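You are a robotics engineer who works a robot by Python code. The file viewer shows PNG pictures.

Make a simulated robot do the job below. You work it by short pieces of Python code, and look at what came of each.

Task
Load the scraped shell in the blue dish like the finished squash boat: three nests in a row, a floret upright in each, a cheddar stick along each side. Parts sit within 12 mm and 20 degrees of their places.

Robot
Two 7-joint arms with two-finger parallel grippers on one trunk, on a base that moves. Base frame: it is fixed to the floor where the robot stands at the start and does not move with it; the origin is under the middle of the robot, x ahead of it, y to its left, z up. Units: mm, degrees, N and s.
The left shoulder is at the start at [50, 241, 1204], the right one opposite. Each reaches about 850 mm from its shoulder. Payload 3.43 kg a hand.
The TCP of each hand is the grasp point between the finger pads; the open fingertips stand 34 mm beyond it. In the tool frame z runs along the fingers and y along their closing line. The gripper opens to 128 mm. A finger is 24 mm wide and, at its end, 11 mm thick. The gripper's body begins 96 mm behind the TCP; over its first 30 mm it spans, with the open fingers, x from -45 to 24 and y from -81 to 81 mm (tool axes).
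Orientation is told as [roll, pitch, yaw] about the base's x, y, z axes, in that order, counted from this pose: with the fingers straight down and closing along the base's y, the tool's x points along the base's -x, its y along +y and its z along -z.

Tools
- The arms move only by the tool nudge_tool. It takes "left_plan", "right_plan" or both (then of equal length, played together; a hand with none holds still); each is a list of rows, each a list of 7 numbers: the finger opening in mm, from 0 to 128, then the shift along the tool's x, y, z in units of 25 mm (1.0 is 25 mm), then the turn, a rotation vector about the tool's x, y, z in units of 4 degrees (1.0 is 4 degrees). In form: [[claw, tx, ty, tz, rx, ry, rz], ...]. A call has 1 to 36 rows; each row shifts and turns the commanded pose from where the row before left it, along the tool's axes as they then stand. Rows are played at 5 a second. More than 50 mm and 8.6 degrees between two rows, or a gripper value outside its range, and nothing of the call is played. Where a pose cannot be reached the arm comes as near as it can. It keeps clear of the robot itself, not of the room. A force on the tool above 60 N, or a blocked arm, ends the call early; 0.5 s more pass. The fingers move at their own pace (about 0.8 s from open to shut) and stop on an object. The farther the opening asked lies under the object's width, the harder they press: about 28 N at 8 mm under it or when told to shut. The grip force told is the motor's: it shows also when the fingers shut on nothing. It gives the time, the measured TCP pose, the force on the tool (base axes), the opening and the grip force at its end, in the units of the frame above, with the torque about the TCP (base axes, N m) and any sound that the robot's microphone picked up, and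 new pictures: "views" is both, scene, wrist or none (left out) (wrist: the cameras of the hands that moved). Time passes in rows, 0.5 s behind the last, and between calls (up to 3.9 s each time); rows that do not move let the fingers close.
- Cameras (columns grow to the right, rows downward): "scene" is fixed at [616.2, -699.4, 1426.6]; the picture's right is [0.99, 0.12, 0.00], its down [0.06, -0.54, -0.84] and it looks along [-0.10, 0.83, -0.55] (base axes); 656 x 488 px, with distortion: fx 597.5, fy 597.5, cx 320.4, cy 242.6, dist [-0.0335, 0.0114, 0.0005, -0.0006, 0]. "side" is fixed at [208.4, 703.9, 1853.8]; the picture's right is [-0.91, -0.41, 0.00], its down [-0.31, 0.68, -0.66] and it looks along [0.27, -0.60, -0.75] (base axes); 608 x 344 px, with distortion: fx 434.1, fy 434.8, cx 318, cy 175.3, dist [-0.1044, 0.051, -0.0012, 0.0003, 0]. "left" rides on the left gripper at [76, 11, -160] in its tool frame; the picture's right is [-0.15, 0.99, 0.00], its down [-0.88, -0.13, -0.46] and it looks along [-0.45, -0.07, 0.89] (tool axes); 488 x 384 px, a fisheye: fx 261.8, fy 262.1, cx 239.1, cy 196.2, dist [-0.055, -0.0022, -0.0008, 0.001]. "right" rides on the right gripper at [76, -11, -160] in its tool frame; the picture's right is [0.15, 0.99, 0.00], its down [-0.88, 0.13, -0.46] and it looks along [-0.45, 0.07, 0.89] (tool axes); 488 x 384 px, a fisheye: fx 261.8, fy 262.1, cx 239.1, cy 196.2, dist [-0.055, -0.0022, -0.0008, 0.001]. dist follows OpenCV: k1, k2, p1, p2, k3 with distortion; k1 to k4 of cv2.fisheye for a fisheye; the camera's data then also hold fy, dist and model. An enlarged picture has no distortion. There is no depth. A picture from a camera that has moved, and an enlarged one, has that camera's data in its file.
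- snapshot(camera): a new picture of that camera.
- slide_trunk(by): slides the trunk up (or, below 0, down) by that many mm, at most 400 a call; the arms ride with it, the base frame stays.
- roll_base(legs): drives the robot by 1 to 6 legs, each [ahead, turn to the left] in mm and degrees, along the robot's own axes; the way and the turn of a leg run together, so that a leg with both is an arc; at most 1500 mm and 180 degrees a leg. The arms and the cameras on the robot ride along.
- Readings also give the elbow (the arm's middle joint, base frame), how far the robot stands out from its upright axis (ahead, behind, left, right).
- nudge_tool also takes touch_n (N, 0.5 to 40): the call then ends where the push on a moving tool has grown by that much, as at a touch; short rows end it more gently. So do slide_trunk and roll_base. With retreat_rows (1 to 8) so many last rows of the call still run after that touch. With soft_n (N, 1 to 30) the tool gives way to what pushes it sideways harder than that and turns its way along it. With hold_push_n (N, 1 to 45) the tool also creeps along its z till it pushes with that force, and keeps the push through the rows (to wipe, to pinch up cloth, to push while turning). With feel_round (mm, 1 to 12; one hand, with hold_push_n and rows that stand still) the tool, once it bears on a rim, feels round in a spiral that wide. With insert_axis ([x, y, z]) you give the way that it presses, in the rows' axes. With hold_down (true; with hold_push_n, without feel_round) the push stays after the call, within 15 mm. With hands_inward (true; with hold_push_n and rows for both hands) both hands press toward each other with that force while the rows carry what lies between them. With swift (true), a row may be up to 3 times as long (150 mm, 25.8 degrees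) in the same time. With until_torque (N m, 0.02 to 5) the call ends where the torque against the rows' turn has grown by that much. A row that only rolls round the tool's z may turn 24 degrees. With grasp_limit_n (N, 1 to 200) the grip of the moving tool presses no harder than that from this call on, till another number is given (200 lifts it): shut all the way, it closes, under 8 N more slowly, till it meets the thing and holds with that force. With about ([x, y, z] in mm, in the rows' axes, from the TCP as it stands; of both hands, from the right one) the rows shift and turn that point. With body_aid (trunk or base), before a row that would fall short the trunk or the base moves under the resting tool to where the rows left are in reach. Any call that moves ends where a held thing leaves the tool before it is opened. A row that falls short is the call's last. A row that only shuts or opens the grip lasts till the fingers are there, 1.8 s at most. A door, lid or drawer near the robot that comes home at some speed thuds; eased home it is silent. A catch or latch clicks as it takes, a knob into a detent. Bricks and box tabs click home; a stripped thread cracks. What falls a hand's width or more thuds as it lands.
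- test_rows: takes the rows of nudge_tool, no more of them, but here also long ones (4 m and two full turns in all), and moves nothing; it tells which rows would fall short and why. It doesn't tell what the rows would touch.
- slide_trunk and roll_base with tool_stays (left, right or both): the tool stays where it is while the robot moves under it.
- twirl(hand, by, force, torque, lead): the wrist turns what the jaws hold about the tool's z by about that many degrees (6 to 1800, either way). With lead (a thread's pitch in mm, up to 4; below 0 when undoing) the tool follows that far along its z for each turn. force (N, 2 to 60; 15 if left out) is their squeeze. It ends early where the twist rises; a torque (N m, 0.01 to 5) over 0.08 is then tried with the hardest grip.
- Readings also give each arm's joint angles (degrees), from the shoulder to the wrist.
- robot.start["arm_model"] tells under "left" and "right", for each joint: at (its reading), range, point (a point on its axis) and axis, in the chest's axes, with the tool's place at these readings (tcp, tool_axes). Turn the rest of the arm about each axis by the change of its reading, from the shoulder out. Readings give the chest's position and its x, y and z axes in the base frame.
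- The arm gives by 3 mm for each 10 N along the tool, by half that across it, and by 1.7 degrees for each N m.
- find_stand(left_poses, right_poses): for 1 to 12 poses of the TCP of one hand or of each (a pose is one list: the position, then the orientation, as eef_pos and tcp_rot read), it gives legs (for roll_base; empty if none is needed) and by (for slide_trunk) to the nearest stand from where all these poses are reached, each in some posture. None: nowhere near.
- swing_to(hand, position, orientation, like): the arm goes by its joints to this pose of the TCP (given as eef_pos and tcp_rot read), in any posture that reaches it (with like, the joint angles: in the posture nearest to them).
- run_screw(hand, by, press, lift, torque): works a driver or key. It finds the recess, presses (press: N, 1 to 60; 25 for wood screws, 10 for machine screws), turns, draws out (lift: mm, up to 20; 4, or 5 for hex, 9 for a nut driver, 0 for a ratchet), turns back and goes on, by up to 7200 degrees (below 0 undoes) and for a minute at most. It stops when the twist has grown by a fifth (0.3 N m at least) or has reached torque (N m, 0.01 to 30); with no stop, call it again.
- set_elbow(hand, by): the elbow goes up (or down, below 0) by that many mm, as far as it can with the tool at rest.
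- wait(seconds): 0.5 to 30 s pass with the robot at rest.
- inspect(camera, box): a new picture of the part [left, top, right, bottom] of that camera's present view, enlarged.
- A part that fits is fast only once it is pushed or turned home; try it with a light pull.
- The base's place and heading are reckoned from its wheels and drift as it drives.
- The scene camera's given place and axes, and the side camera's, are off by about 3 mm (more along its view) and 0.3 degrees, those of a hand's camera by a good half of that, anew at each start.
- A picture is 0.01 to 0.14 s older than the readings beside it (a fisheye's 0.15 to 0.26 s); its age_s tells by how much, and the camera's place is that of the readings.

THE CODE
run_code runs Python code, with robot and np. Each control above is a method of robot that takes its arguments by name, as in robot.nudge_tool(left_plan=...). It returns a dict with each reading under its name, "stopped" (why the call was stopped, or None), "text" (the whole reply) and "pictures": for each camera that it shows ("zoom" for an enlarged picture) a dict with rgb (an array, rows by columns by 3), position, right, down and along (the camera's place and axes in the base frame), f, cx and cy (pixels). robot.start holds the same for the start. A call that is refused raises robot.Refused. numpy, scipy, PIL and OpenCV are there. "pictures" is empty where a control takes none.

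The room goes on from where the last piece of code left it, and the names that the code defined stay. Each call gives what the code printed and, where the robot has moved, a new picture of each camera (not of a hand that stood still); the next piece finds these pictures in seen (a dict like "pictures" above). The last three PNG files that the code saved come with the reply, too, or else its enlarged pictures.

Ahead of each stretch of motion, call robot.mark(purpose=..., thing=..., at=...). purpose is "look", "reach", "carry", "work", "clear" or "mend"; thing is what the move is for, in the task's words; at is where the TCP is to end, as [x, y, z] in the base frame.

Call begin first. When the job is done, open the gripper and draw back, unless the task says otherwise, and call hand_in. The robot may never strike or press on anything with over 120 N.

Request:
begin()

```text
The code runs in /workdir/runs/start0.
clock: 0.0
left_eef_pos: [345.0, 142.6, 1119.9]
left_tcp_rot: [-0.1, 0.0, 0.0]
left_wrist_force: [-0.5, -0.8, -0.5]
left_moment: [0.05, 0.02, -0.01]
left_gripper_width: 127.9
left_grip_force: 0.0
left_joint angles: [100.6, 39.2, -70.9, 118.6, -69.6, 108.0, -95.9]
left_elbow: [298.8, 421.5, 1257.2]
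right_eef_pos: [322.4, -186.8, 1084.6]
right_tcp_rot: [-0.1, 0.0, 0.0]
right_wrist_force: [-0.6, -0.2, 0.4]
right_moment: [0.03, -0.01, 0.02]
right_gripper_width: 127.9
right_grip_force: 0.0
right_joint angles: [90.5, 48.9, -64.8, 128.5, -73.1, 109.5, -97.4]
right_elbow: [265.4, -462.5, 1213.7]
trunk travel left (down, up): [-375.0, 26.0]
robot x, y, heading: [-0.2, 1.9, 0.0]
stands out: [390.0, 280.0, 489.0, 531.0]
chest position: [0.6, 0.9, 1202.8]
chest axes: [[1.0, 0.0, 0.0], [0.0, 1.0, 0.0], [0.0, 0.0, 1.0]]
at 0 s; pictures: scene, right, left, side
```

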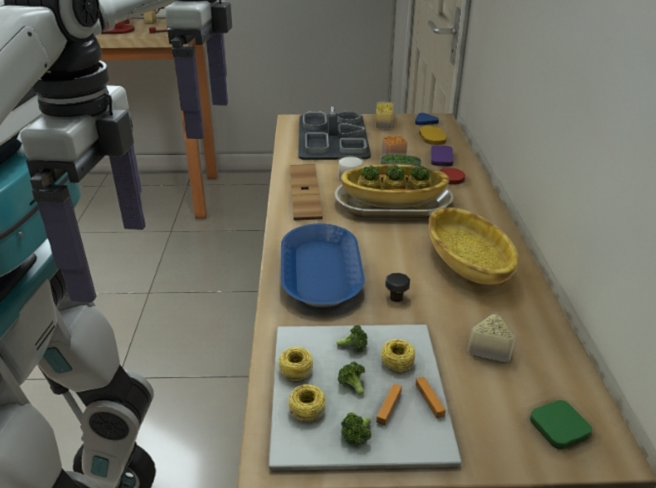

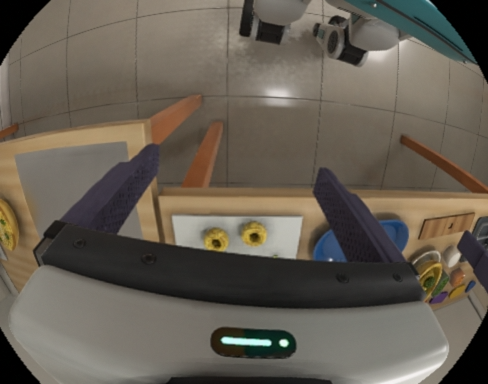

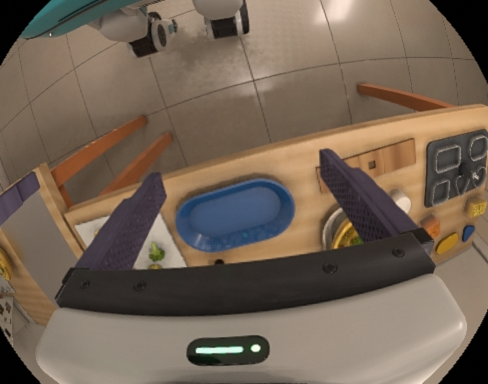

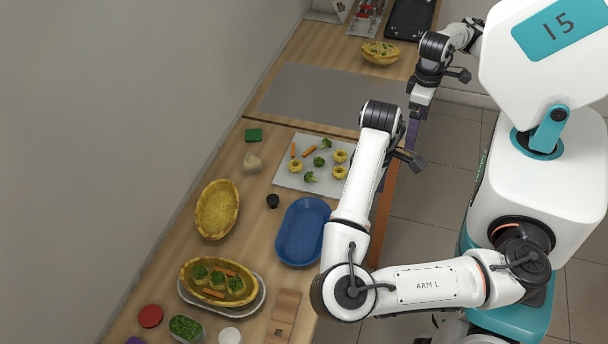

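```python
import numpy as np, cv2
from PIL import Image
print(robot.start.keys())
for k,v in robot.start['pictures'].items():
    print(k,{a:(b if a!='rgb' else b.shape) for a,b in v.items()})
print(robot.start['arm_model'])
def zoom(cam, box, name):
    r=robot.inspect(camera=cam, box=box)
    p=r['pictures']['zoom']
    Image.fromarray(p['rgb']).save(name+'.png')
    print(name,{a:(b if a!='rgb' else b.shape) for a,b in p.items()})
    return p
z1=zoom('scene',[325,140,465,230],'z1')
z2=zoom('scene',[260,315,470,475],'z2')
z3=zoom('scene',[270,190,530,320],'z3')
```

```text
dict_keys(['stopped', 'text', 'clock', 'left_eef_pos', 'left_tcp_rot', 'left_wrist_force', 'left_moment', 'left_gripper_width', 'left_grip_force', 'left_joint angles', 'left_elbow', 'right_eef_pos', 'right_tcp_rot', 'right_wrist_force', 'right_moment', 'right_gripper_width', 'right_grip_force', 'right_joint angles', 'right_elbow', 'trunk travel left (down, up)', 'robot x, y, heading', 'stands out', 'chest position', 'chest axes', 'pictures', 'arm_model'])
scene {'position': array([ 616.2, -699.4, 1426.6]), 'right': array([0.993 , 0.1185, 0.    ]), 'down': array([ 0.0647, -0.5425, -0.8375]), 'along': array([-0.0992,  0.8316, -0.5464]), 'f': 597.5, 'cx': 320.4, 'cy': 242.6, 'fy': 597.5, 'dist': array([-0.0335,  0.0114,  0.0005, -0.0006,  0.    ]), 'model': 'radial', 'age_s': 0.1, 'rgb': (488, 656, 3)}
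right {'position': array([ 246.8, -198.5, 1243.3]), 'right': array([-1.454e-01,  9.893e-01,  9.000e-04]), 'down': array([0.8808, 0.1291, 0.4556]), 'along': array([ 0.4505,  0.0671, -0.8902]), 'f': 261.8, 'cx': 239.1, 'cy': 196.2, 'fy': 262.1, 'dist': array([-0.055 , -0.0022, -0.0008,  0.001 ]), 'model': 'fisheye', 'age_s': 0.22, 'rgb': (384, 488, 3)}
left {'position': array([ 268.8,  154.7, 1280. ]), 'right': array([ 0.1448,  0.9895, -0.0022]), 'down': array([ 0.8802, -0.1278,  0.457 ]), 'along': array([ 0.4519, -0.0682, -0.8895]), 'f': 261.8, 'cx': 239.1, 'cy': 196.2, 'fy': 262.1, 'dist': array([-0.055 , -0.0022, -0.0008,  0.001 ]), 'model': 'fisheye', 'age_s': 0.175, 'rgb': (384, 488, 3)}
side {'position': array([ 208.4,  703.9, 1853.8]), 'right': array([-0.9113, -0.4117,  0.    ]), 'down': array([-0.3089,  0.6837, -0.6612]), 'along': array([ 0.2722, -0.6025, -0.7502]), 'f': 434.1, 'cx': 318.0, 'cy': 175.3, 'fy': 434.8, 'dist': array([-0.1044,  0.051 , -0.0012,  0.0003,  0.    ]), 'model': 'radial', 'age_s': 0.051, 'rgb': (344, 608, 3)}
{'left': {'at': [100.59, 39.21, -70.91, 118.59, -69.57, 108.02, -95.86], 'range': [[-66.0, 170.0], [-23.0, 147.0], [-147.0, 147.0], [2.0, 144.0], [-164.0, 164.0], [-115.0, 115.0], [-172.0, 172.0]], 'point': [[50.0, 176.8, 0.0], [50.0, 241.2, 0.0], [120.8, 299.9, 13.2], [296.7, 422.5, 52.8], [324.5, 335.8, 89.2], [344.6, 142.9, 152.6], [344.6, 142.9, 97.6]], 'axis': [[0.0, -1.0, 0.0], [-0.1837, 0.0, 0.983], [-0.7617, -0.6321, -0.1424], [0.3769, -0.2535, -0.8909], [-0.0983, 0.9454, -0.3106], [0.9947, 0.1033, -0.0005], [0.0003, 0.0014, 1.0]], 'slides': [False, False, False, False, False, False, False], 'tcp': [344.5, 142.6, -83.4], 'tool_axes': [[-1.0, -0.0011, 0.0003], [-0.0011, 1.0, -0.0014], [-0.0003, -0.0014, -1.0]]}, 'right': {'at': [90.5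, 48.89, -64.76, 128.51, -73.13, 109.54, -97.38], 'range': [[-66.0, 170.0], [-23.0, 147.0], [-147.0, 147.0], [2.0, 144.0], [-164.0, 164.0], [-115.0, 115.0], [-172.0, 172.0]], 'point': [[50.0, -176.7, 0.0], [50.0, -241.1, 0.0], [111.1, -311.2, 0.5], [267.4, -462.8, 10.4], [297.7, -377.5, 48.1], [322.4, -186.9, 116.4], [322.4, -186.9, 61.4]], 'axis': [[0.0, -1.0, 0.0], [0.0088, 0.0, -1.0], [0.6574, -0.7535, 0.0058], [-0.3293, -0.2804, 0.9016], [0.121, 0.9345, 0.3348], [-0.9917, 0.1286, -0.0003], [0.0004, 0.0003, -1.0]], 'slides': [False, False, False, False, False, False, False], 'tcp': [322.5, -186.8, -119.6], 'tool_axes': [[-1.0, 0.0001, -0.0004], [0.0001, 1.0, 0.0003], [0.0004, 0.0003, -1.0]]}}
z1 {'position': array([ 616.2, -699.4, 1426.6]), 'right': array([0.993 , 0.1185, 0.    ]), 'down': array([ 0.0647, -0.5425, -0.8375]), 'along': array([-0.0992,  0.8316, -0.5464]), 'f': 2789.6, 'cx': -21.6, 'cy': 514.0, 'age_s': 0.1, 'rgb': (489, 656, 3)}
z2 {'position': array([ 616.2, -699.4, 1426.6]), 'right': array([0.993 , 0.1185, 0.    ]), 'down': array([ 0.0647, -0.5425, -0.8375]), 'along': array([-0.0992,  0.8316, -0.5464]), 'f': 1808.9, 'cx': 191.7, 'cy': -219.2, 'age_s': 0.1, 'rgb': (489, 656, 3)}
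z3 {'position': array([ 616.2, -699.4, 1426.6]), 'right': array([0.993 , 0.1185, 0.    ]), 'down': array([ 0.0647, -0.5425, -0.8375]), 'along': array([-0.0992,  0.8316, -0.5464]), 'f': 1501.3, 'cx': 126.6, 'cy': 213.0, 'age_s': 0.1, 'rgb': (489, 656, 3)}
at 0 s; pictures: z1.png, z2.png, z3.png
```

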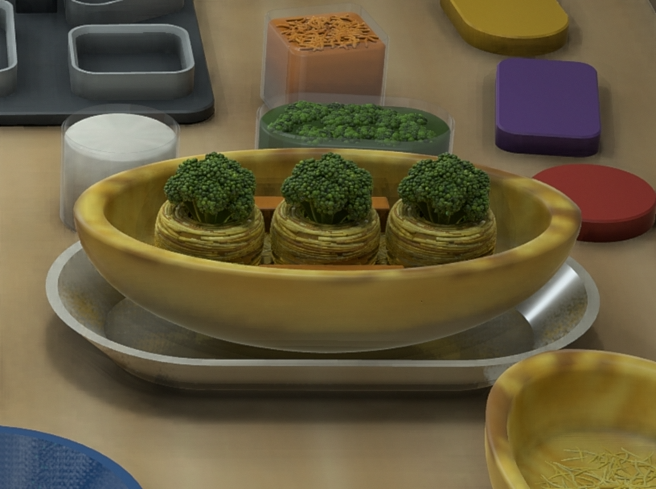

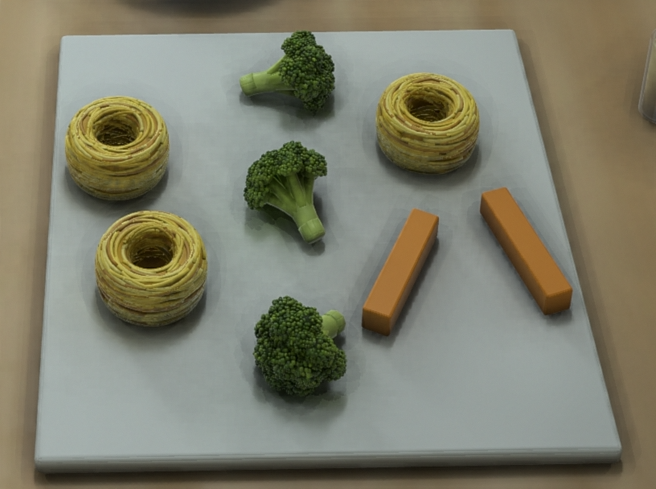

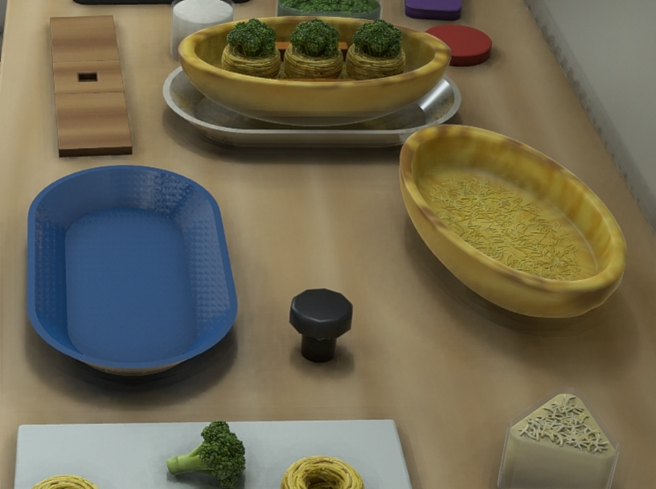

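```python
s1=zoom('side',[170,245,275,325],'s1')
s2=zoom('side',[260,125,370,205],'s2')
s3=zoom('side',[185,170,340,280],'s3')
```

```text
s1 {'position': array([ 208.4,  703.9, 1853.8]), 'right': array([-0.9113, -0.4117,  0.    ]), 'down': array([-0.3089,  0.6837, -0.6612]), 'along': array([ 0.2722, -0.6025, -0.7502]), 'f': 1801.3, 'cx': 708.1, 'cy': -290.3, 'age_s': 0.051, 'rgb': (346, 608, 3)}
s2 {'position': array([ 208.4,  703.9, 1853.8]), 'right': array([-0.9113, -0.4117,  0.    ]), 'down': array([-0.3089,  0.6837, -0.6612]), 'along': array([ 0.2722, -0.6025, -0.7502]), 'f': 1873.0, 'cx': 316.9, 'cy': 217.2, 'age_s': 0.051, 'rgb': (346, 608, 3)}
s3 {'position': array([ 208.4,  703.9, 1853.8]), 'right': array([-0.9113, -0.4117,  0.    ]), 'down': array([-0.3089,  0.6837, -0.6612]), 'along': array([ 0.2722, -0.6025, -0.7502]), 'f': 1344.2, 'cx': 478.9, 'cy': 16.4, 'age_s': 0.051, 'rgb': (346, 608, 3)}
at 0 s; pictures: s1.png, s2.png, s3.png
```

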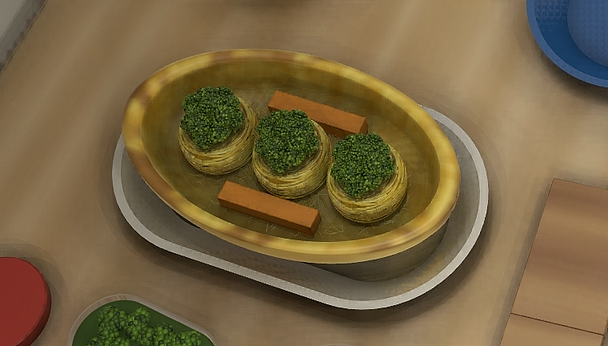

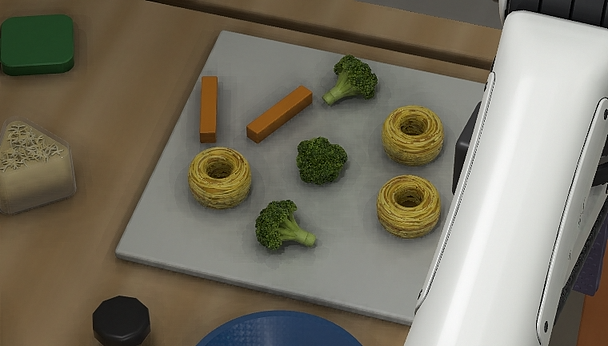

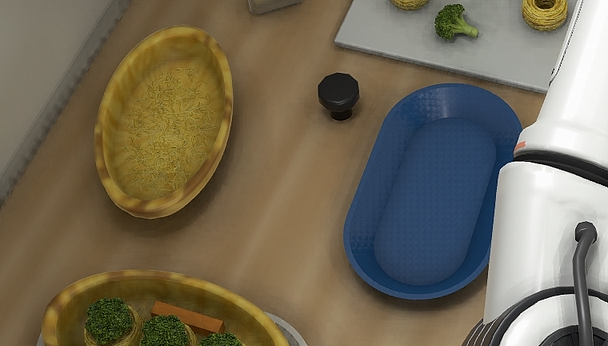

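```python
z4=zoom('scene',[265,215,385,315],'z4')
z5=zoom('scene',[415,198,535,295],'z5')
s4=zoom('side',[330,20,430,80],'s4')
```

```text
z4 {'position': array([ 616.2, -699.4, 1426.6]), 'right': array([0.993 , 0.1185, 0.    ]), 'down': array([ 0.0647, -0.5425, -0.8375]), 'along': array([-0.0992,  0.8316, -0.5464]), 'f': 2916.9, 'cx': 305.2, 'cy': 134.9, 'age_s': 0.1, 'rgb': (489, 656, 3)}
z5 {'position': array([ 616.2, -699.4, 1426.6]), 'right': array([0.993 , 0.1185, 0.    ]), 'down': array([ 0.0647, -0.5425, -0.8375]), 'along': array([-0.0992,  0.8316, -0.5464]), 'f': 2997.2, 'cx': -450.5, 'cy': 224.8, 'age_s': 0.1, 'rgb': (489, 656, 3)}
s4 {'position': array([ 208.4,  703.9, 1853.8]), 'right': array([-0.9113, -0.4117,  0.    ]), 'down': array([-0.3089,  0.6837, -0.6612]), 'along': array([ 0.2722, -0.6025, -0.7502]), 'f': 2411.1, 'cx': -46.1, 'cy': 876.5, 'age_s': 0.051, 'rgb': (346, 608, 3)}
at 0 s; pictures: z4.png, z5.png, s4.png
```

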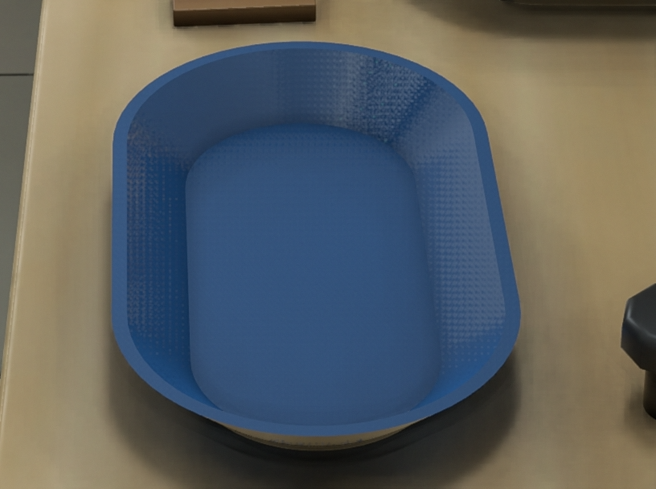

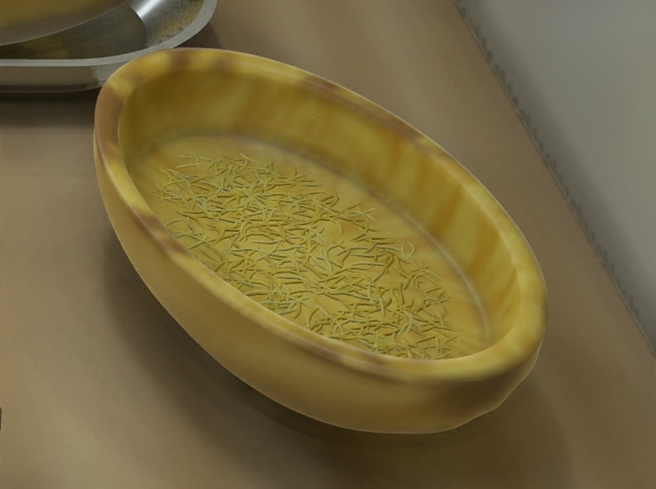

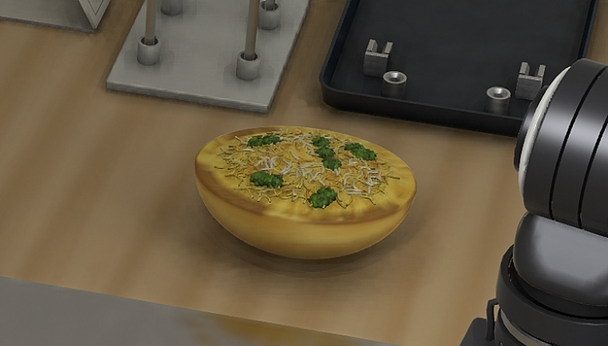

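```python
def ray(p,u,v):
    f=p['f']; fy=p.get('fy',f)
    if 'dist' in p and p.get('model')=='fisheye':
        K=np.array([[f,0,p['cx']],[0,fy,p['cy']],[0,0,1.]])
        xd=(u-p['cx'])/f; yd=(v-p['cy'])/fy
        thd=np.hypot(xd,yd); th=thd; k=p['dist']
        for _ in range(30):
            th=thd/(1+k[0]*th**2+k[1]*th**4+k[2]*th**6+k[3]*th**8)
        s=np.sin(th)/max(thd,1e-9)
        d=xd*s*p['right']+yd*s*p['down']+np.cos(th)*p['along']
    else:
        if 'dist' in p:
            K=np.array([[f,0,p['cx']],[0,fy,p['cy']],[0,0,1.]])
            x,y=cv2.undistortPoints(np.array([[[u,v]]],float),K,np.array(p['dist'],float))[0,0]
        else:
            x=(u-p['cx'])/f; y=(v-p['cy'])/fy
        d=x*p['right']+y*p['down']+p['along']
    return np.array(p['position'],float), d/np.linalg.norm(d)
def proj(p,X):
    X=np.atleast_2d(np.array(X,float))-p['position']
    c=np.stack([X@p['right'],X@p['down'],X@p['along']],1)
    f=p['f']; fy=p.get('fy',f)
    if p.get('model')=='fisheye':
        r=np.hypot(c[:,0],c[:,1]); th=np.arctan2(r,c[:,2]); k=p['dist']
        thd=th*(1+k[0]*th**2+k[1]*th**4+k[2]*th**6+k[3]*th**8)
        x=c[:,0]/r*thd; y=c[:,1]/r*thd
    else:
        x=c[:,0]/c[:,2]; y=c[:,1]/c[:,2]
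        if 'dist' in p:
            k1,k2,p1,p2,k3=p['dist']; r2=x*x+y*y; s=1+k1*r2+k2*r2**2+k3*r2**3
            x,y=x*s+2*p1*x*y+p2*(r2+2*x*x), y*s+p1*(r2+2*y*y)+2*p2*x*y
    return np.stack([x*f+p['cx'],y*fy+p['cy']],1)
def tri(*obs):
    A=np.zeros((3,3));b=np.zeros(3);rs=[]
    for p,u,v in obs:
        o,d=ray(p,u,v); M=np.eye(3)-np.outer(d,d); A+=M;b+=M@o; rs.append((o,M))
    X=np.linalg.solve(A,b)
    return X.round(1),[round(float(np.linalg.norm(M@(X-o))),1) for o,M in rs]
def onz(p,u,v,z):
    o,d=ray(p,u,v); return (o+d*(z-o[2])/d[2]).round(1)
print('board corner far right',tri((z2,514,30),(s2,116,254)))
print('board corner near right',tri((z2,620,449),(s2,222,31)))
print('nestA',tri((z2,428,98),(s2,220,168)))
print('nestB',tri((z2,116,124),(s2,408,196)))
print('nestC',tri((z2,151,243),(s2,413,124)))
print('stick1',tri((z2,425,213),(s2,251,130)),tri((z2,376,312),(s2,307,90)))
print('stick2',tri((z2,494,191),(s2,208,134)),tri((z2,558,292),(s2,209,77)))
print('f1 stem',tri((z2,243,85),(s2,315,241)),'head',tri((z2,308,72),(s2,277,225)))
print('f3 stem',tri((z2,340,317),(s2,326,101)),'head',tri((z2,298,346),(s2,356,77)))
print('f2 head',tri((z2,285,175),(s2,321,160)))
print('knob',tri((z3,321,305),(s3,338,89)))
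print('ref florets',tri((z1,210,186),(s1,362,164)),tri((z1,327,186),(s1,286,139)),tri((z1,444,186),(s1,213,117)))
```

```text
board corner far right (array([690.9, -16.5, 845. ]), [1.4, 1.4])
board corner near right (array([ 723.5, -252.6,  846.1]), [1.1, 1.1])
nestA (array([648.4, -98.7, 872.2]), [1.3, 1.3])
nestB (array([ 514.8, -129.7,  871.3]), [0.3, 0.3])
nestC (array([ 538.8, -196.1,  872. ]), [0.8, 0.8])
stick1 (array([ 649.6, -153.7,  858.5]), [0.3, 0.3]) (array([ 630.2, -209. ,  858.3]), [1.1, 1.1])
stick2 (array([ 677.9, -137.4,  857.9]), [1.2, 1.2]) (array([ 702.8, -190.6,  859. ]), [0.5, 0.5])
f1 stem (array([564.8, -79. , 852.8]), [1.2, 1.2]) head (array([593.5, -75.5, 860.5]), [2.1, 2.1])
f3 stem (array([ 615.3, -208.9,  853. ]), [1.9, 1.9]) head (array([ 600.6, -232.9,  862.6]), [1.3, 1.3])
f2 head (array([ 589. , -143.4,  862.9]), [1.0, 1.0])
knob (array([646.6,  52.6, 874. ]), [0.5, 0.5])
ref florets (array([588.2, 343. , 910.8]), [0.1, 0.1]) (array([636.2, 347.7, 911.3]), [0.1, 0.1]) (array([683.5, 353.2, 911.2]), [0.6, 0.6])
at 0 s; pictures: none, as the robot has not moved
```

```python
def save(p,name,scale=2,pts=None,grid=True):
    im=cv2.resize(p['rgb'],None,fx=scale,fy=scale,interpolation=cv2.INTER_CUBIC).copy()
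    if pts is not None:
        for X,col in pts:
            for u,v in proj(p,X):
                cv2.circle(im,(int(round((u+.5)*scale-.5)),int(round((v+.5)*scale-.5))),1,col,-1)
    Image.fromarray(im).save(name+'.png')
def zm(cam,box):
    return robot.inspect(camera=cam, box=box)['pictures']['zoom']
s5=zm('side',[175,252,270,312]); save(s5,'s5')
s6=zm('side',[175,175,260,245]); save(s6,'s6')
z6=zm('scene',[330,150,460,222]); save(z6,'z6')
```

```text
at 0 s; pictures: s5.png, s6.png, z6.png
```

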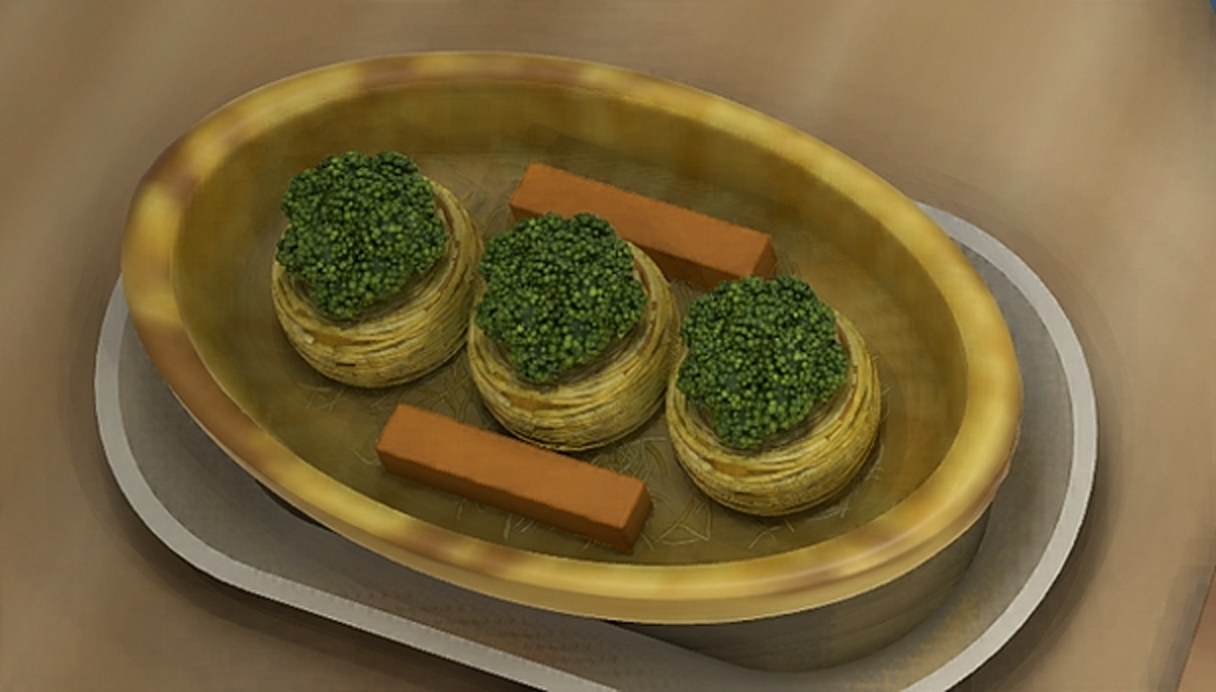

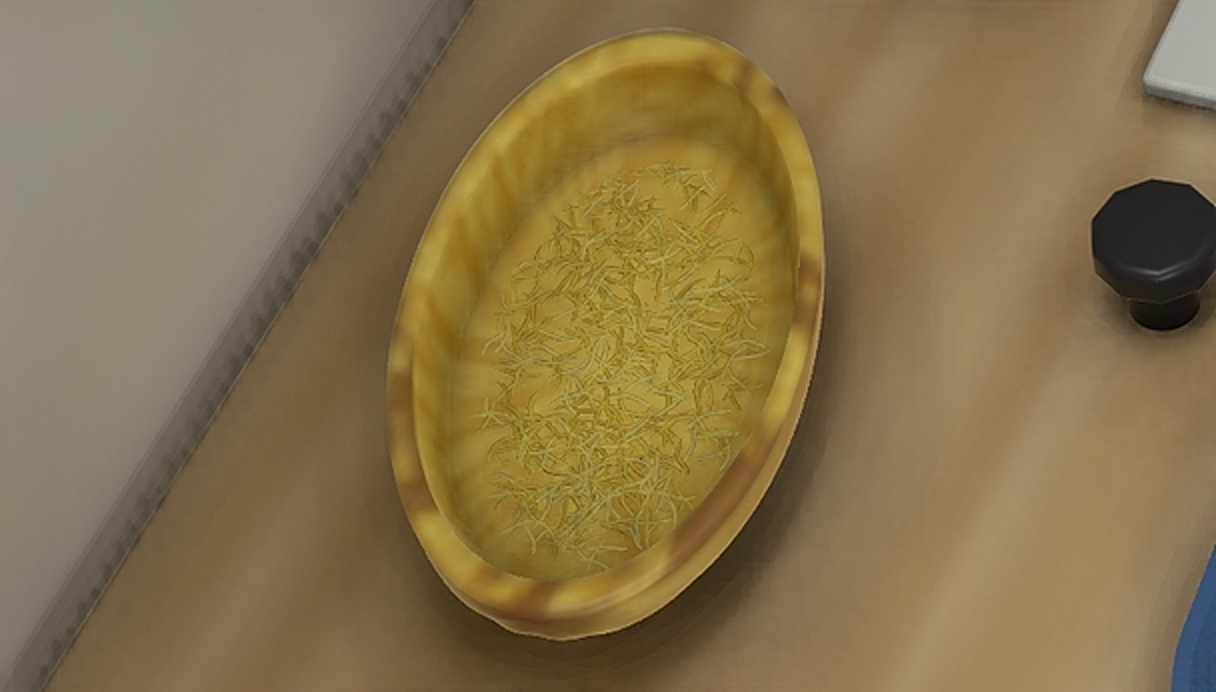

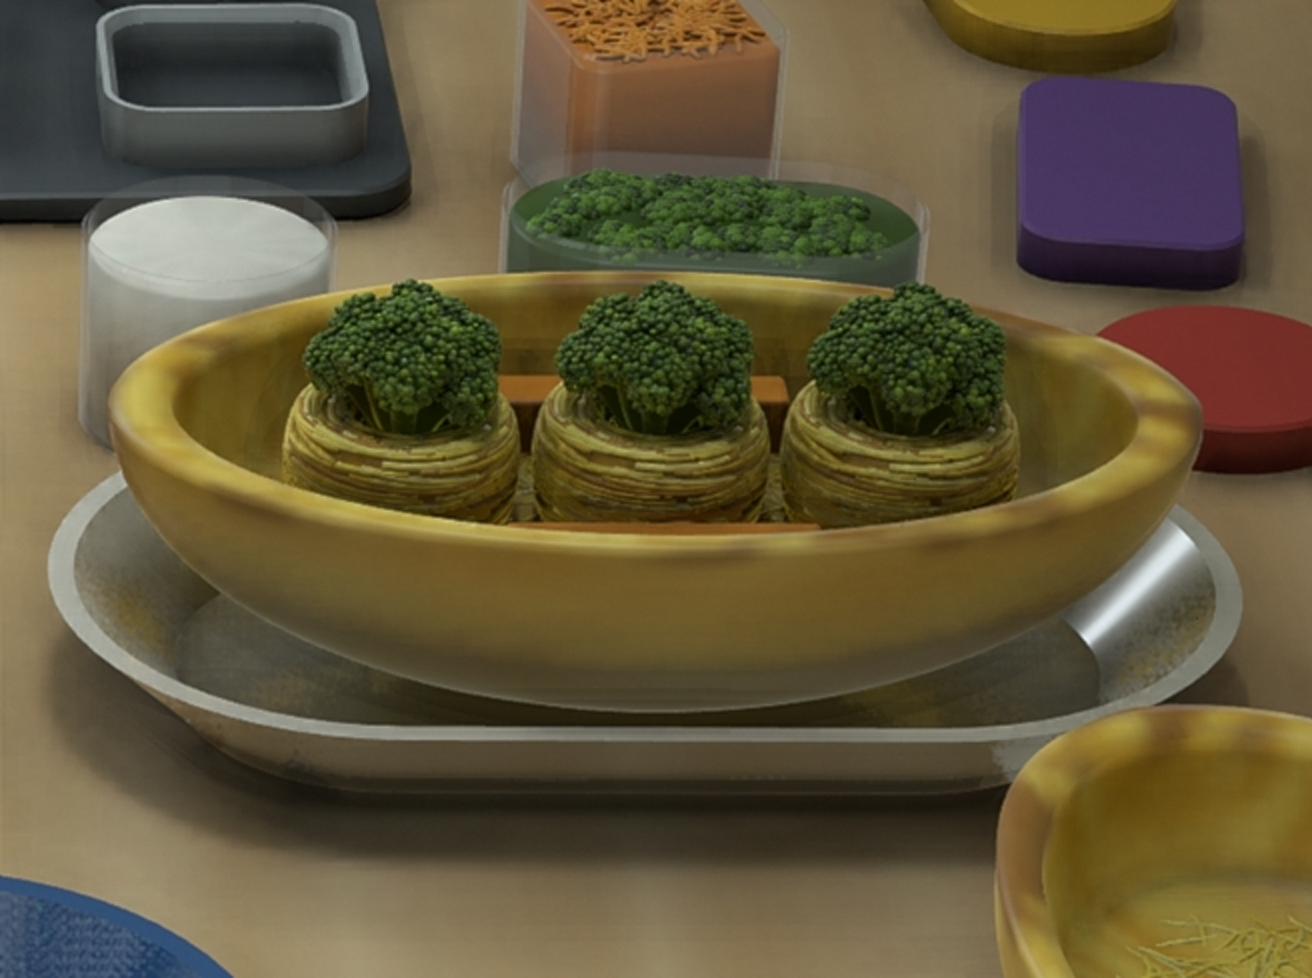

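```python
from scipy.optimize import least_squares
def h(pts,s=2): return [((u+.5)/s-.5,(v+.5)/s-.5) for u,v in pts]
def planepts(p,pts,z):
    out=[]
    for u,v in pts:
        o,d=ray(p,u,v); out.append(o+d*(z-o[2])/d[2])
    return np.array(out)
def ell(q,n=720):
    cx,cy,z,a,b,th=q; t=np.linspace(0,2*np.pi,n,endpoint=False); th=np.radians(th)
    x=a*np.cos(t);y=b*np.sin(t)
    return np.stack([cx+x*np.cos(th)-y*np.sin(th),cy+x*np.sin(th)+y*np.cos(th),np.full(n,z)],1)
def stad(q,n=720):
    cx,cy,z,a,b,th=q; t=np.linspace(0,2*np.pi,n,endpoint=False); th=np.radians(th)
    x=b*np.cos(t)+np.sign(np.cos(t))*(a-b);y=b*np.sin(t)
    xs=np.linspace(-(a-b),a-b,200)
    x=np.r_[x,xs,xs];y=np.r_[y,xs*0+b,xs*0-b]
    return np.stack([cx+x*np.cos(th)-y*np.sin(th),cy+x*np.sin(th)+y*np.cos(th),np.full(len(x),z)],1)
def fitell(obs,q0):
    def res(q):
        r=[]
        for p,pts in obs:
            P=planepts(p,pts,q[2]); th=np.radians(q[5])
            x=(P[:,0]-q[0])*np.cos(th)+(P[:,1]-q[1])*np.sin(th); y=-(P[:,0]-q[0])*np.sin(th)+(P[:,1]-q[1])*np.cos(th)
            F=np.sqrt((x/q[3])**2+(y/q[4])**2); g=np.hypot(x/q[3]**2,y/q[4]**2)/F
            r+=list((F-1)/g)
        return np.array(r)
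    s=least_squares(res,q0); return s.x.round(1), float(np.sqrt(np.mean(s.fun**2)))
refin=fitell([(s5,h([(171,265),(185,205),(230,150),(300,112),(400,88),(500,83),(600,95),(700,122),(800,170),(880,230),(940,300),(967,380),(955,450),(900,503),(800,548),(700,563),(600,558),(500,541),(400,510),(300,452),(220,380),(185,325)])),
 (z6,h([(174,405),(190,370),(250,335),(500,288),(800,290),(1000,325),(1100,370),(1137,420),(1120,455),(1050,490),(950,515),(800,531),(650,534),(500,526),(350,503),(250,470),(195,440)]))],[636,347,895,100,55,6])
print(refin)
shin=fitell([(s6,h([(660,62),(600,72),(540,108),(480,175),(435,260),(413,350),(415,440),(440,520),(480,565),(540,579),(600,573),(660,540),(720,470),(770,380),(797,290),(797,200),(770,120),(720,73)])),
 (z5,[(118,140),(128,98),(165,73),(220,72),(300,95),(380,135),(450,188),(500,245),(520,295),(505,337),(460,357),(400,358),(340,342),(260,303),(190,250),(140,195)])],[780,130,890,100,55,100])
print(shin)
save(s6,'a',2,[(ell(shin[0],120),(255,0,0))]); save(z5,'b',2,[(ell(shin[0],120),(255,0,0))]); save(s5,'c',2,[(ell(refin[0],120),(255,0,0))])
```

```text
(array([636.8, 347.4, 900.5,  92.7,  52.5,   6.1]), 0.6113668074497515)
(array([766.3, 153.8, 893.1,  92.1,  51.8, 114.5]), 1.6002060798997526)
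at 0 s; pictures: a.png, b.png, c.png
```

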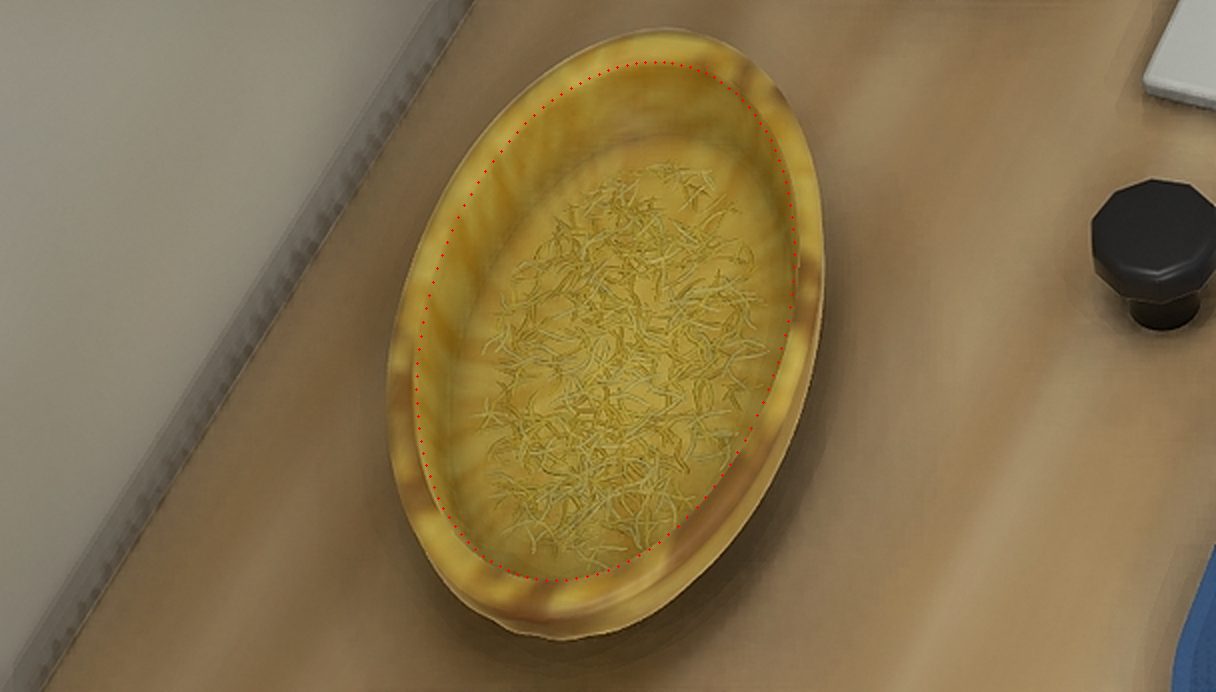

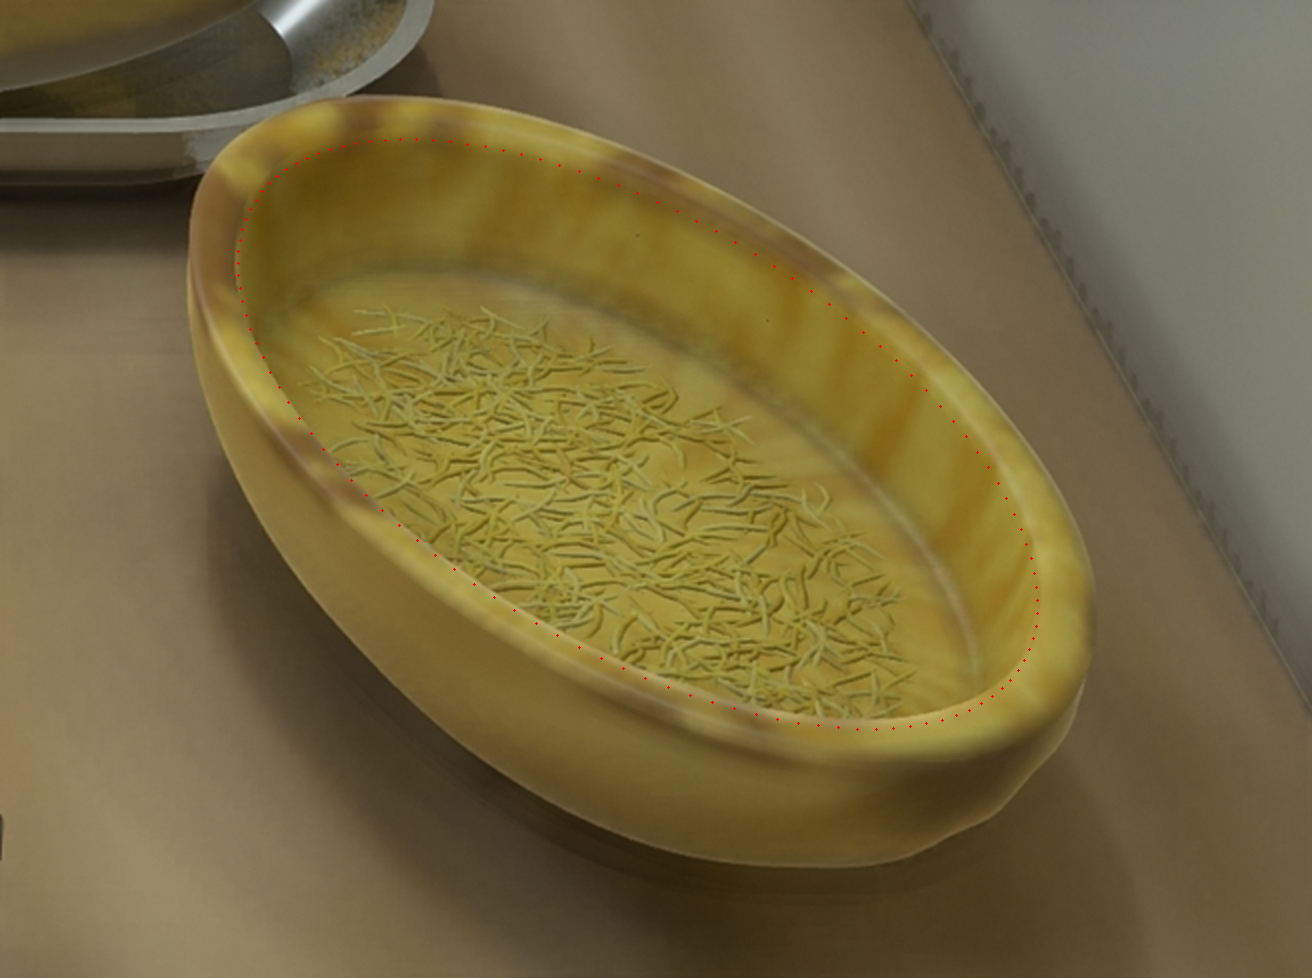

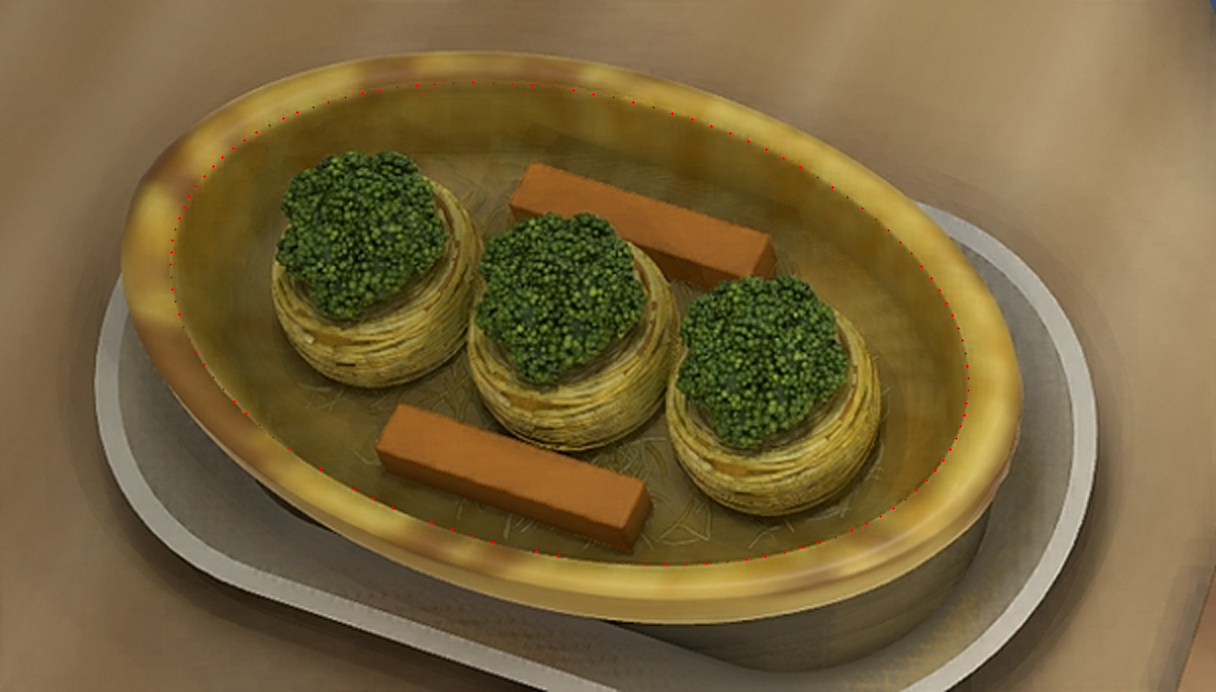

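```python
def fitst(obs,q0):
    def res(q):
        r=[]
        for p,pts in obs:
            P=planepts(p,pts,q[2]); th=np.radians(q[5])
            x=(P[:,0]-q[0])*np.cos(th)+(P[:,1]-q[1])*np.sin(th); y=-(P[:,0]-q[0])*np.sin(th)+(P[:,1]-q[1])*np.cos(th)
            r+=list(np.hypot(np.maximum(abs(x)-(q[3]-q[4]),0),y)-q[4])
        return np.array(r)
    s=least_squares(res,q0); return s.x.round(1), float(np.sqrt(np.mean(s.fun**2)))
dish=fitst([(z4,[(113,140),(112,240),(113,325),(135,372),(200,415),(300,428),(400,430),(470,392),(515,340),(519,300),(503,220),(485,130),(450,80),(380,50),(300,41),(220,52),(150,85)]),
 (s3,[(344,238),(350,205),(368,160),(385,117),(415,91),(455,84),(495,96),(518,120),(355,270),(385,294),(420,299),(455,290),(483,268)])],[530,90,865,110,65,96])
print('dish',dish)
refout=fitell([(s5,h([(124,240),(140,180),(190,130),(300,76),(450,51),(600,63),(750,110),(900,192),(985,275),(1021,380)])),
 (z6,h([(109,405),(140,358),(250,308),(400,281),(600,270),(800,277),(1000,309),(1150,358),(1202,415)]))],[636,347,897,105,65,6])
print('refout',refout)
shfl=fitell([(s6,h([(660,137),(600,148),(540,190),(480,270),(452,360),(452,440),(730,155),(775,215)])),
 (z5,h([(280,310),(330,275),(420,264),(540,283),(660,330),(780,400),(880,485),(950,580),(977,660)]))],[766,154,866,85,45,114])
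print('floor',shfl)
# ref stick far (y+) top corners
print(tri((z6,*h([(783,377)])[0]),(s5,*h([(376,449)])[0])))
print(tri((z6,*h([(787,399)])[0]),(s5,*h([(400,404)])[0])))
print(tri((z6,*h([(818,524)])[0]),(s5,*h([(510,203)])[0])))
print(tri((z6,*h([(514,523)])[0]),(s5,*h([(751,277)])[0])))
def loc(P,q):
    th=np.radians(q[5]); P=np.atleast_2d(P)
    return np.stack([(P[:,0]-q[0])*np.cos(th)+(P[:,1]-q[1])*np.sin(th),-(P[:,0]-q[0])*np.sin(th)+(P[:,1]-q[1])*np.cos(th),P[:,2]-q[2]],1).round(1)
for z in (883,885,887):
    print(z,loc(planepts(s5,h([(376,449),(400,404),(645,481),(622,530),(510,203),(531,163),(770,235)]),z),refin[0]).tolist())
print(loc(np.array([[588.2,343,910.8],[636.2,347.7,911.3],[683.5,353.2,911.2]]),refin[0]))
save(z4,'a',2,[(stad(dish[0],120),(255,0,0))])
print('table', tri((z3,59,155),(s1,607,197)))
```

```text
dish (array([521.2, 105.4, 864. , 115.5,  65.9,  99.6]), 0.869564425767795)
refout (array([636.7, 347.1, 900.8, 104.6,  59.3,   6.3]), 0.42345066929813985)
floor (array([765.1, 153.9, 873.9,  80.4,  48.7, 116. ]), 0.4878279986923013)
(array([662.2, 386.9, 888.2]), [0.2, 0.2])
(array([663.1, 376.1, 888.9]), [0.0, 0.0])
(array([668.7, 324.8, 888.6]), [0.0, 0.0])
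(array([610.7, 318.2, 888.3]), [0.9, 0.9])
883 [[31.6, 34.6, -17.5], [31.7, 23.5, -17.5], [-27.4, 23.0, -17.5], [-27.8, 34.8, -17.5], [31.7, -28.3, -17.5], [31.9, -39.0, -17.5], [-27.6, -39.4, -17.5]]
885 [[30.7, 35.4, -15.5], [30.8, 24.2, -15.5], [-28.2, 23.8, -15.5], [-28.5, 35.6, -15.5], [30.9, -27.5, -15.5], [31.1, -38.1, -15.5], [-28.3, -38.5, -15.5]]
887 [[29.8, 36.1, -13.5], [30.0, 25.0, -13.5], [-28.9, 24.6, -13.5], [-29.3, 36.3, -13.5], [30.0, -26.6, -13.5], [30.2, -37.2, -13.5], [-29.1, -37.6, -13.5]]
[[-48.8   0.8  10.3]
 [ -0.6   0.4  10.8]
 [ 47.1   0.8  10.7]]
table (array([459.2, 271.7, 840.6]), [10.8, 10.8])
at 0 s; pictures: a.png
```

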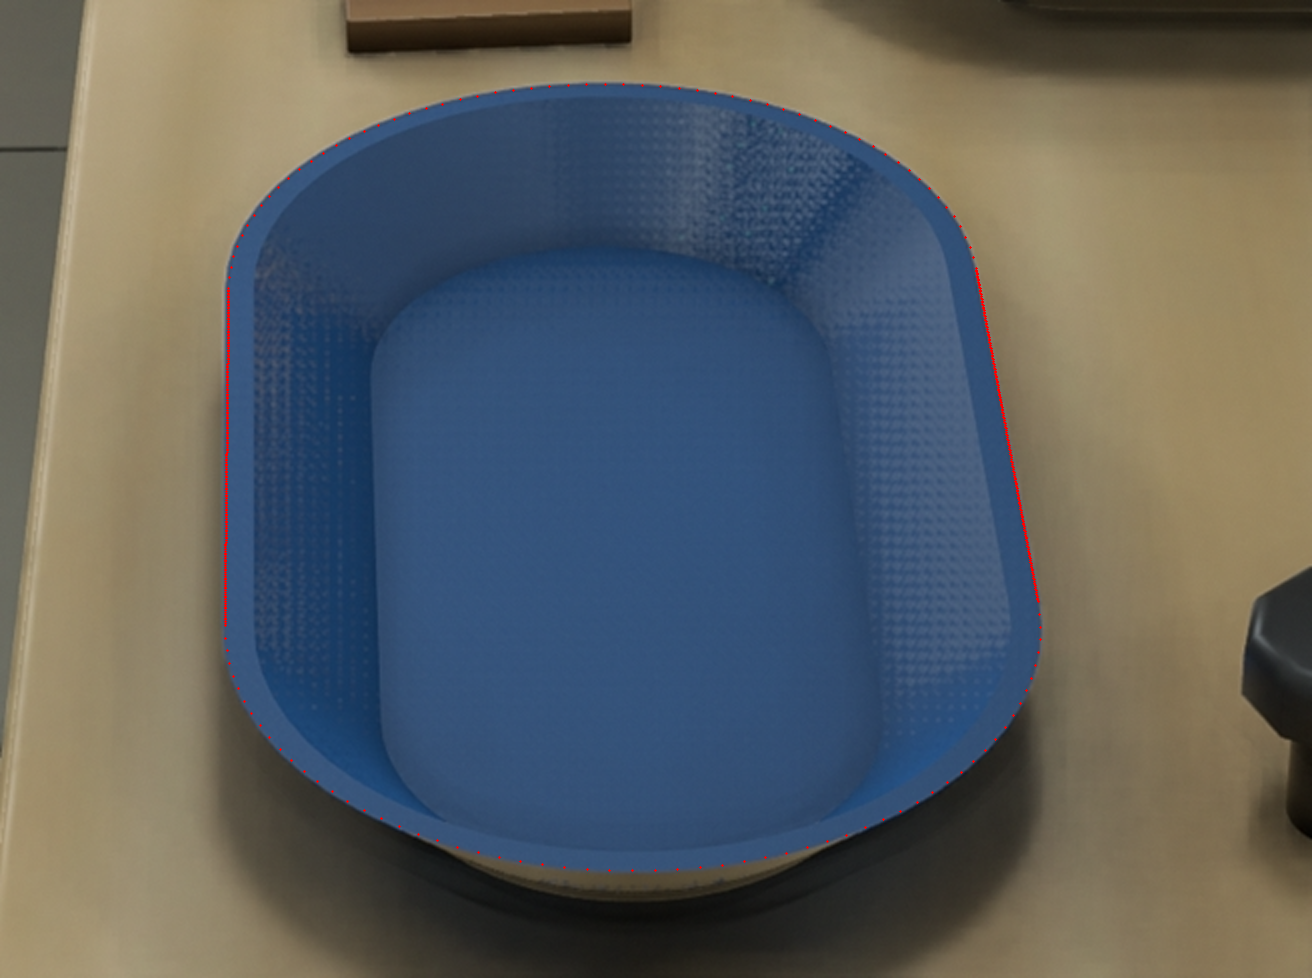

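```python
from scipy.spatial.transform import Rotation as Rot, Slerp
R0=np.diag([-1.,1,-1])
def rpy2R(r): return Rot.from_euler('xyz',r,degrees=True).as_matrix()@R0
def R2rpy(R): return Rot.from_matrix(R@R0.T).as_euler('xyz',degrees=True)
sc=robot.start['pictures']['scene']
print('edge',onz(sc,277,116,837),onz(sc,258,290,837),onz(sc,239,480,837),'back',onz(sc,456,116,837),onz(sc,650,465,837))
r=robot.find_stand(left_poses=[[766,154,905,0,0,114.5],[766,154,980,0,0,114.5],[521,105,910,0,0,99.6]],
  right_poses=[[648,-99,890,0,0,-80],[515,-130,890,0,0,-80],[513,153,920,0,0,-80],[690,-164,885,0,0,25-180]])
print(r['text'])
zz=zm('scene',[0,130,330,488]); save(zz,'a',1)
zz2=zm('right',[150,0,488,230]); save(zz2,'b',2)
zz3=zm('side',[300,100,608,344]); save(zz3,'c',2)
```

```text
edge [320.  801.2 837. ] [425.9  47.3 837. ] [ 476.1 -298.6  837. ] back [797.6 860.  837. ] [ 944.9 -225.2  837. ]
legs: [[0.0, 18.4], [237.2, 0.0], [0.0, -33.4]]
by: 0.0
at 0 s; pictures: scene, side, a.png, b.png, c.png
```

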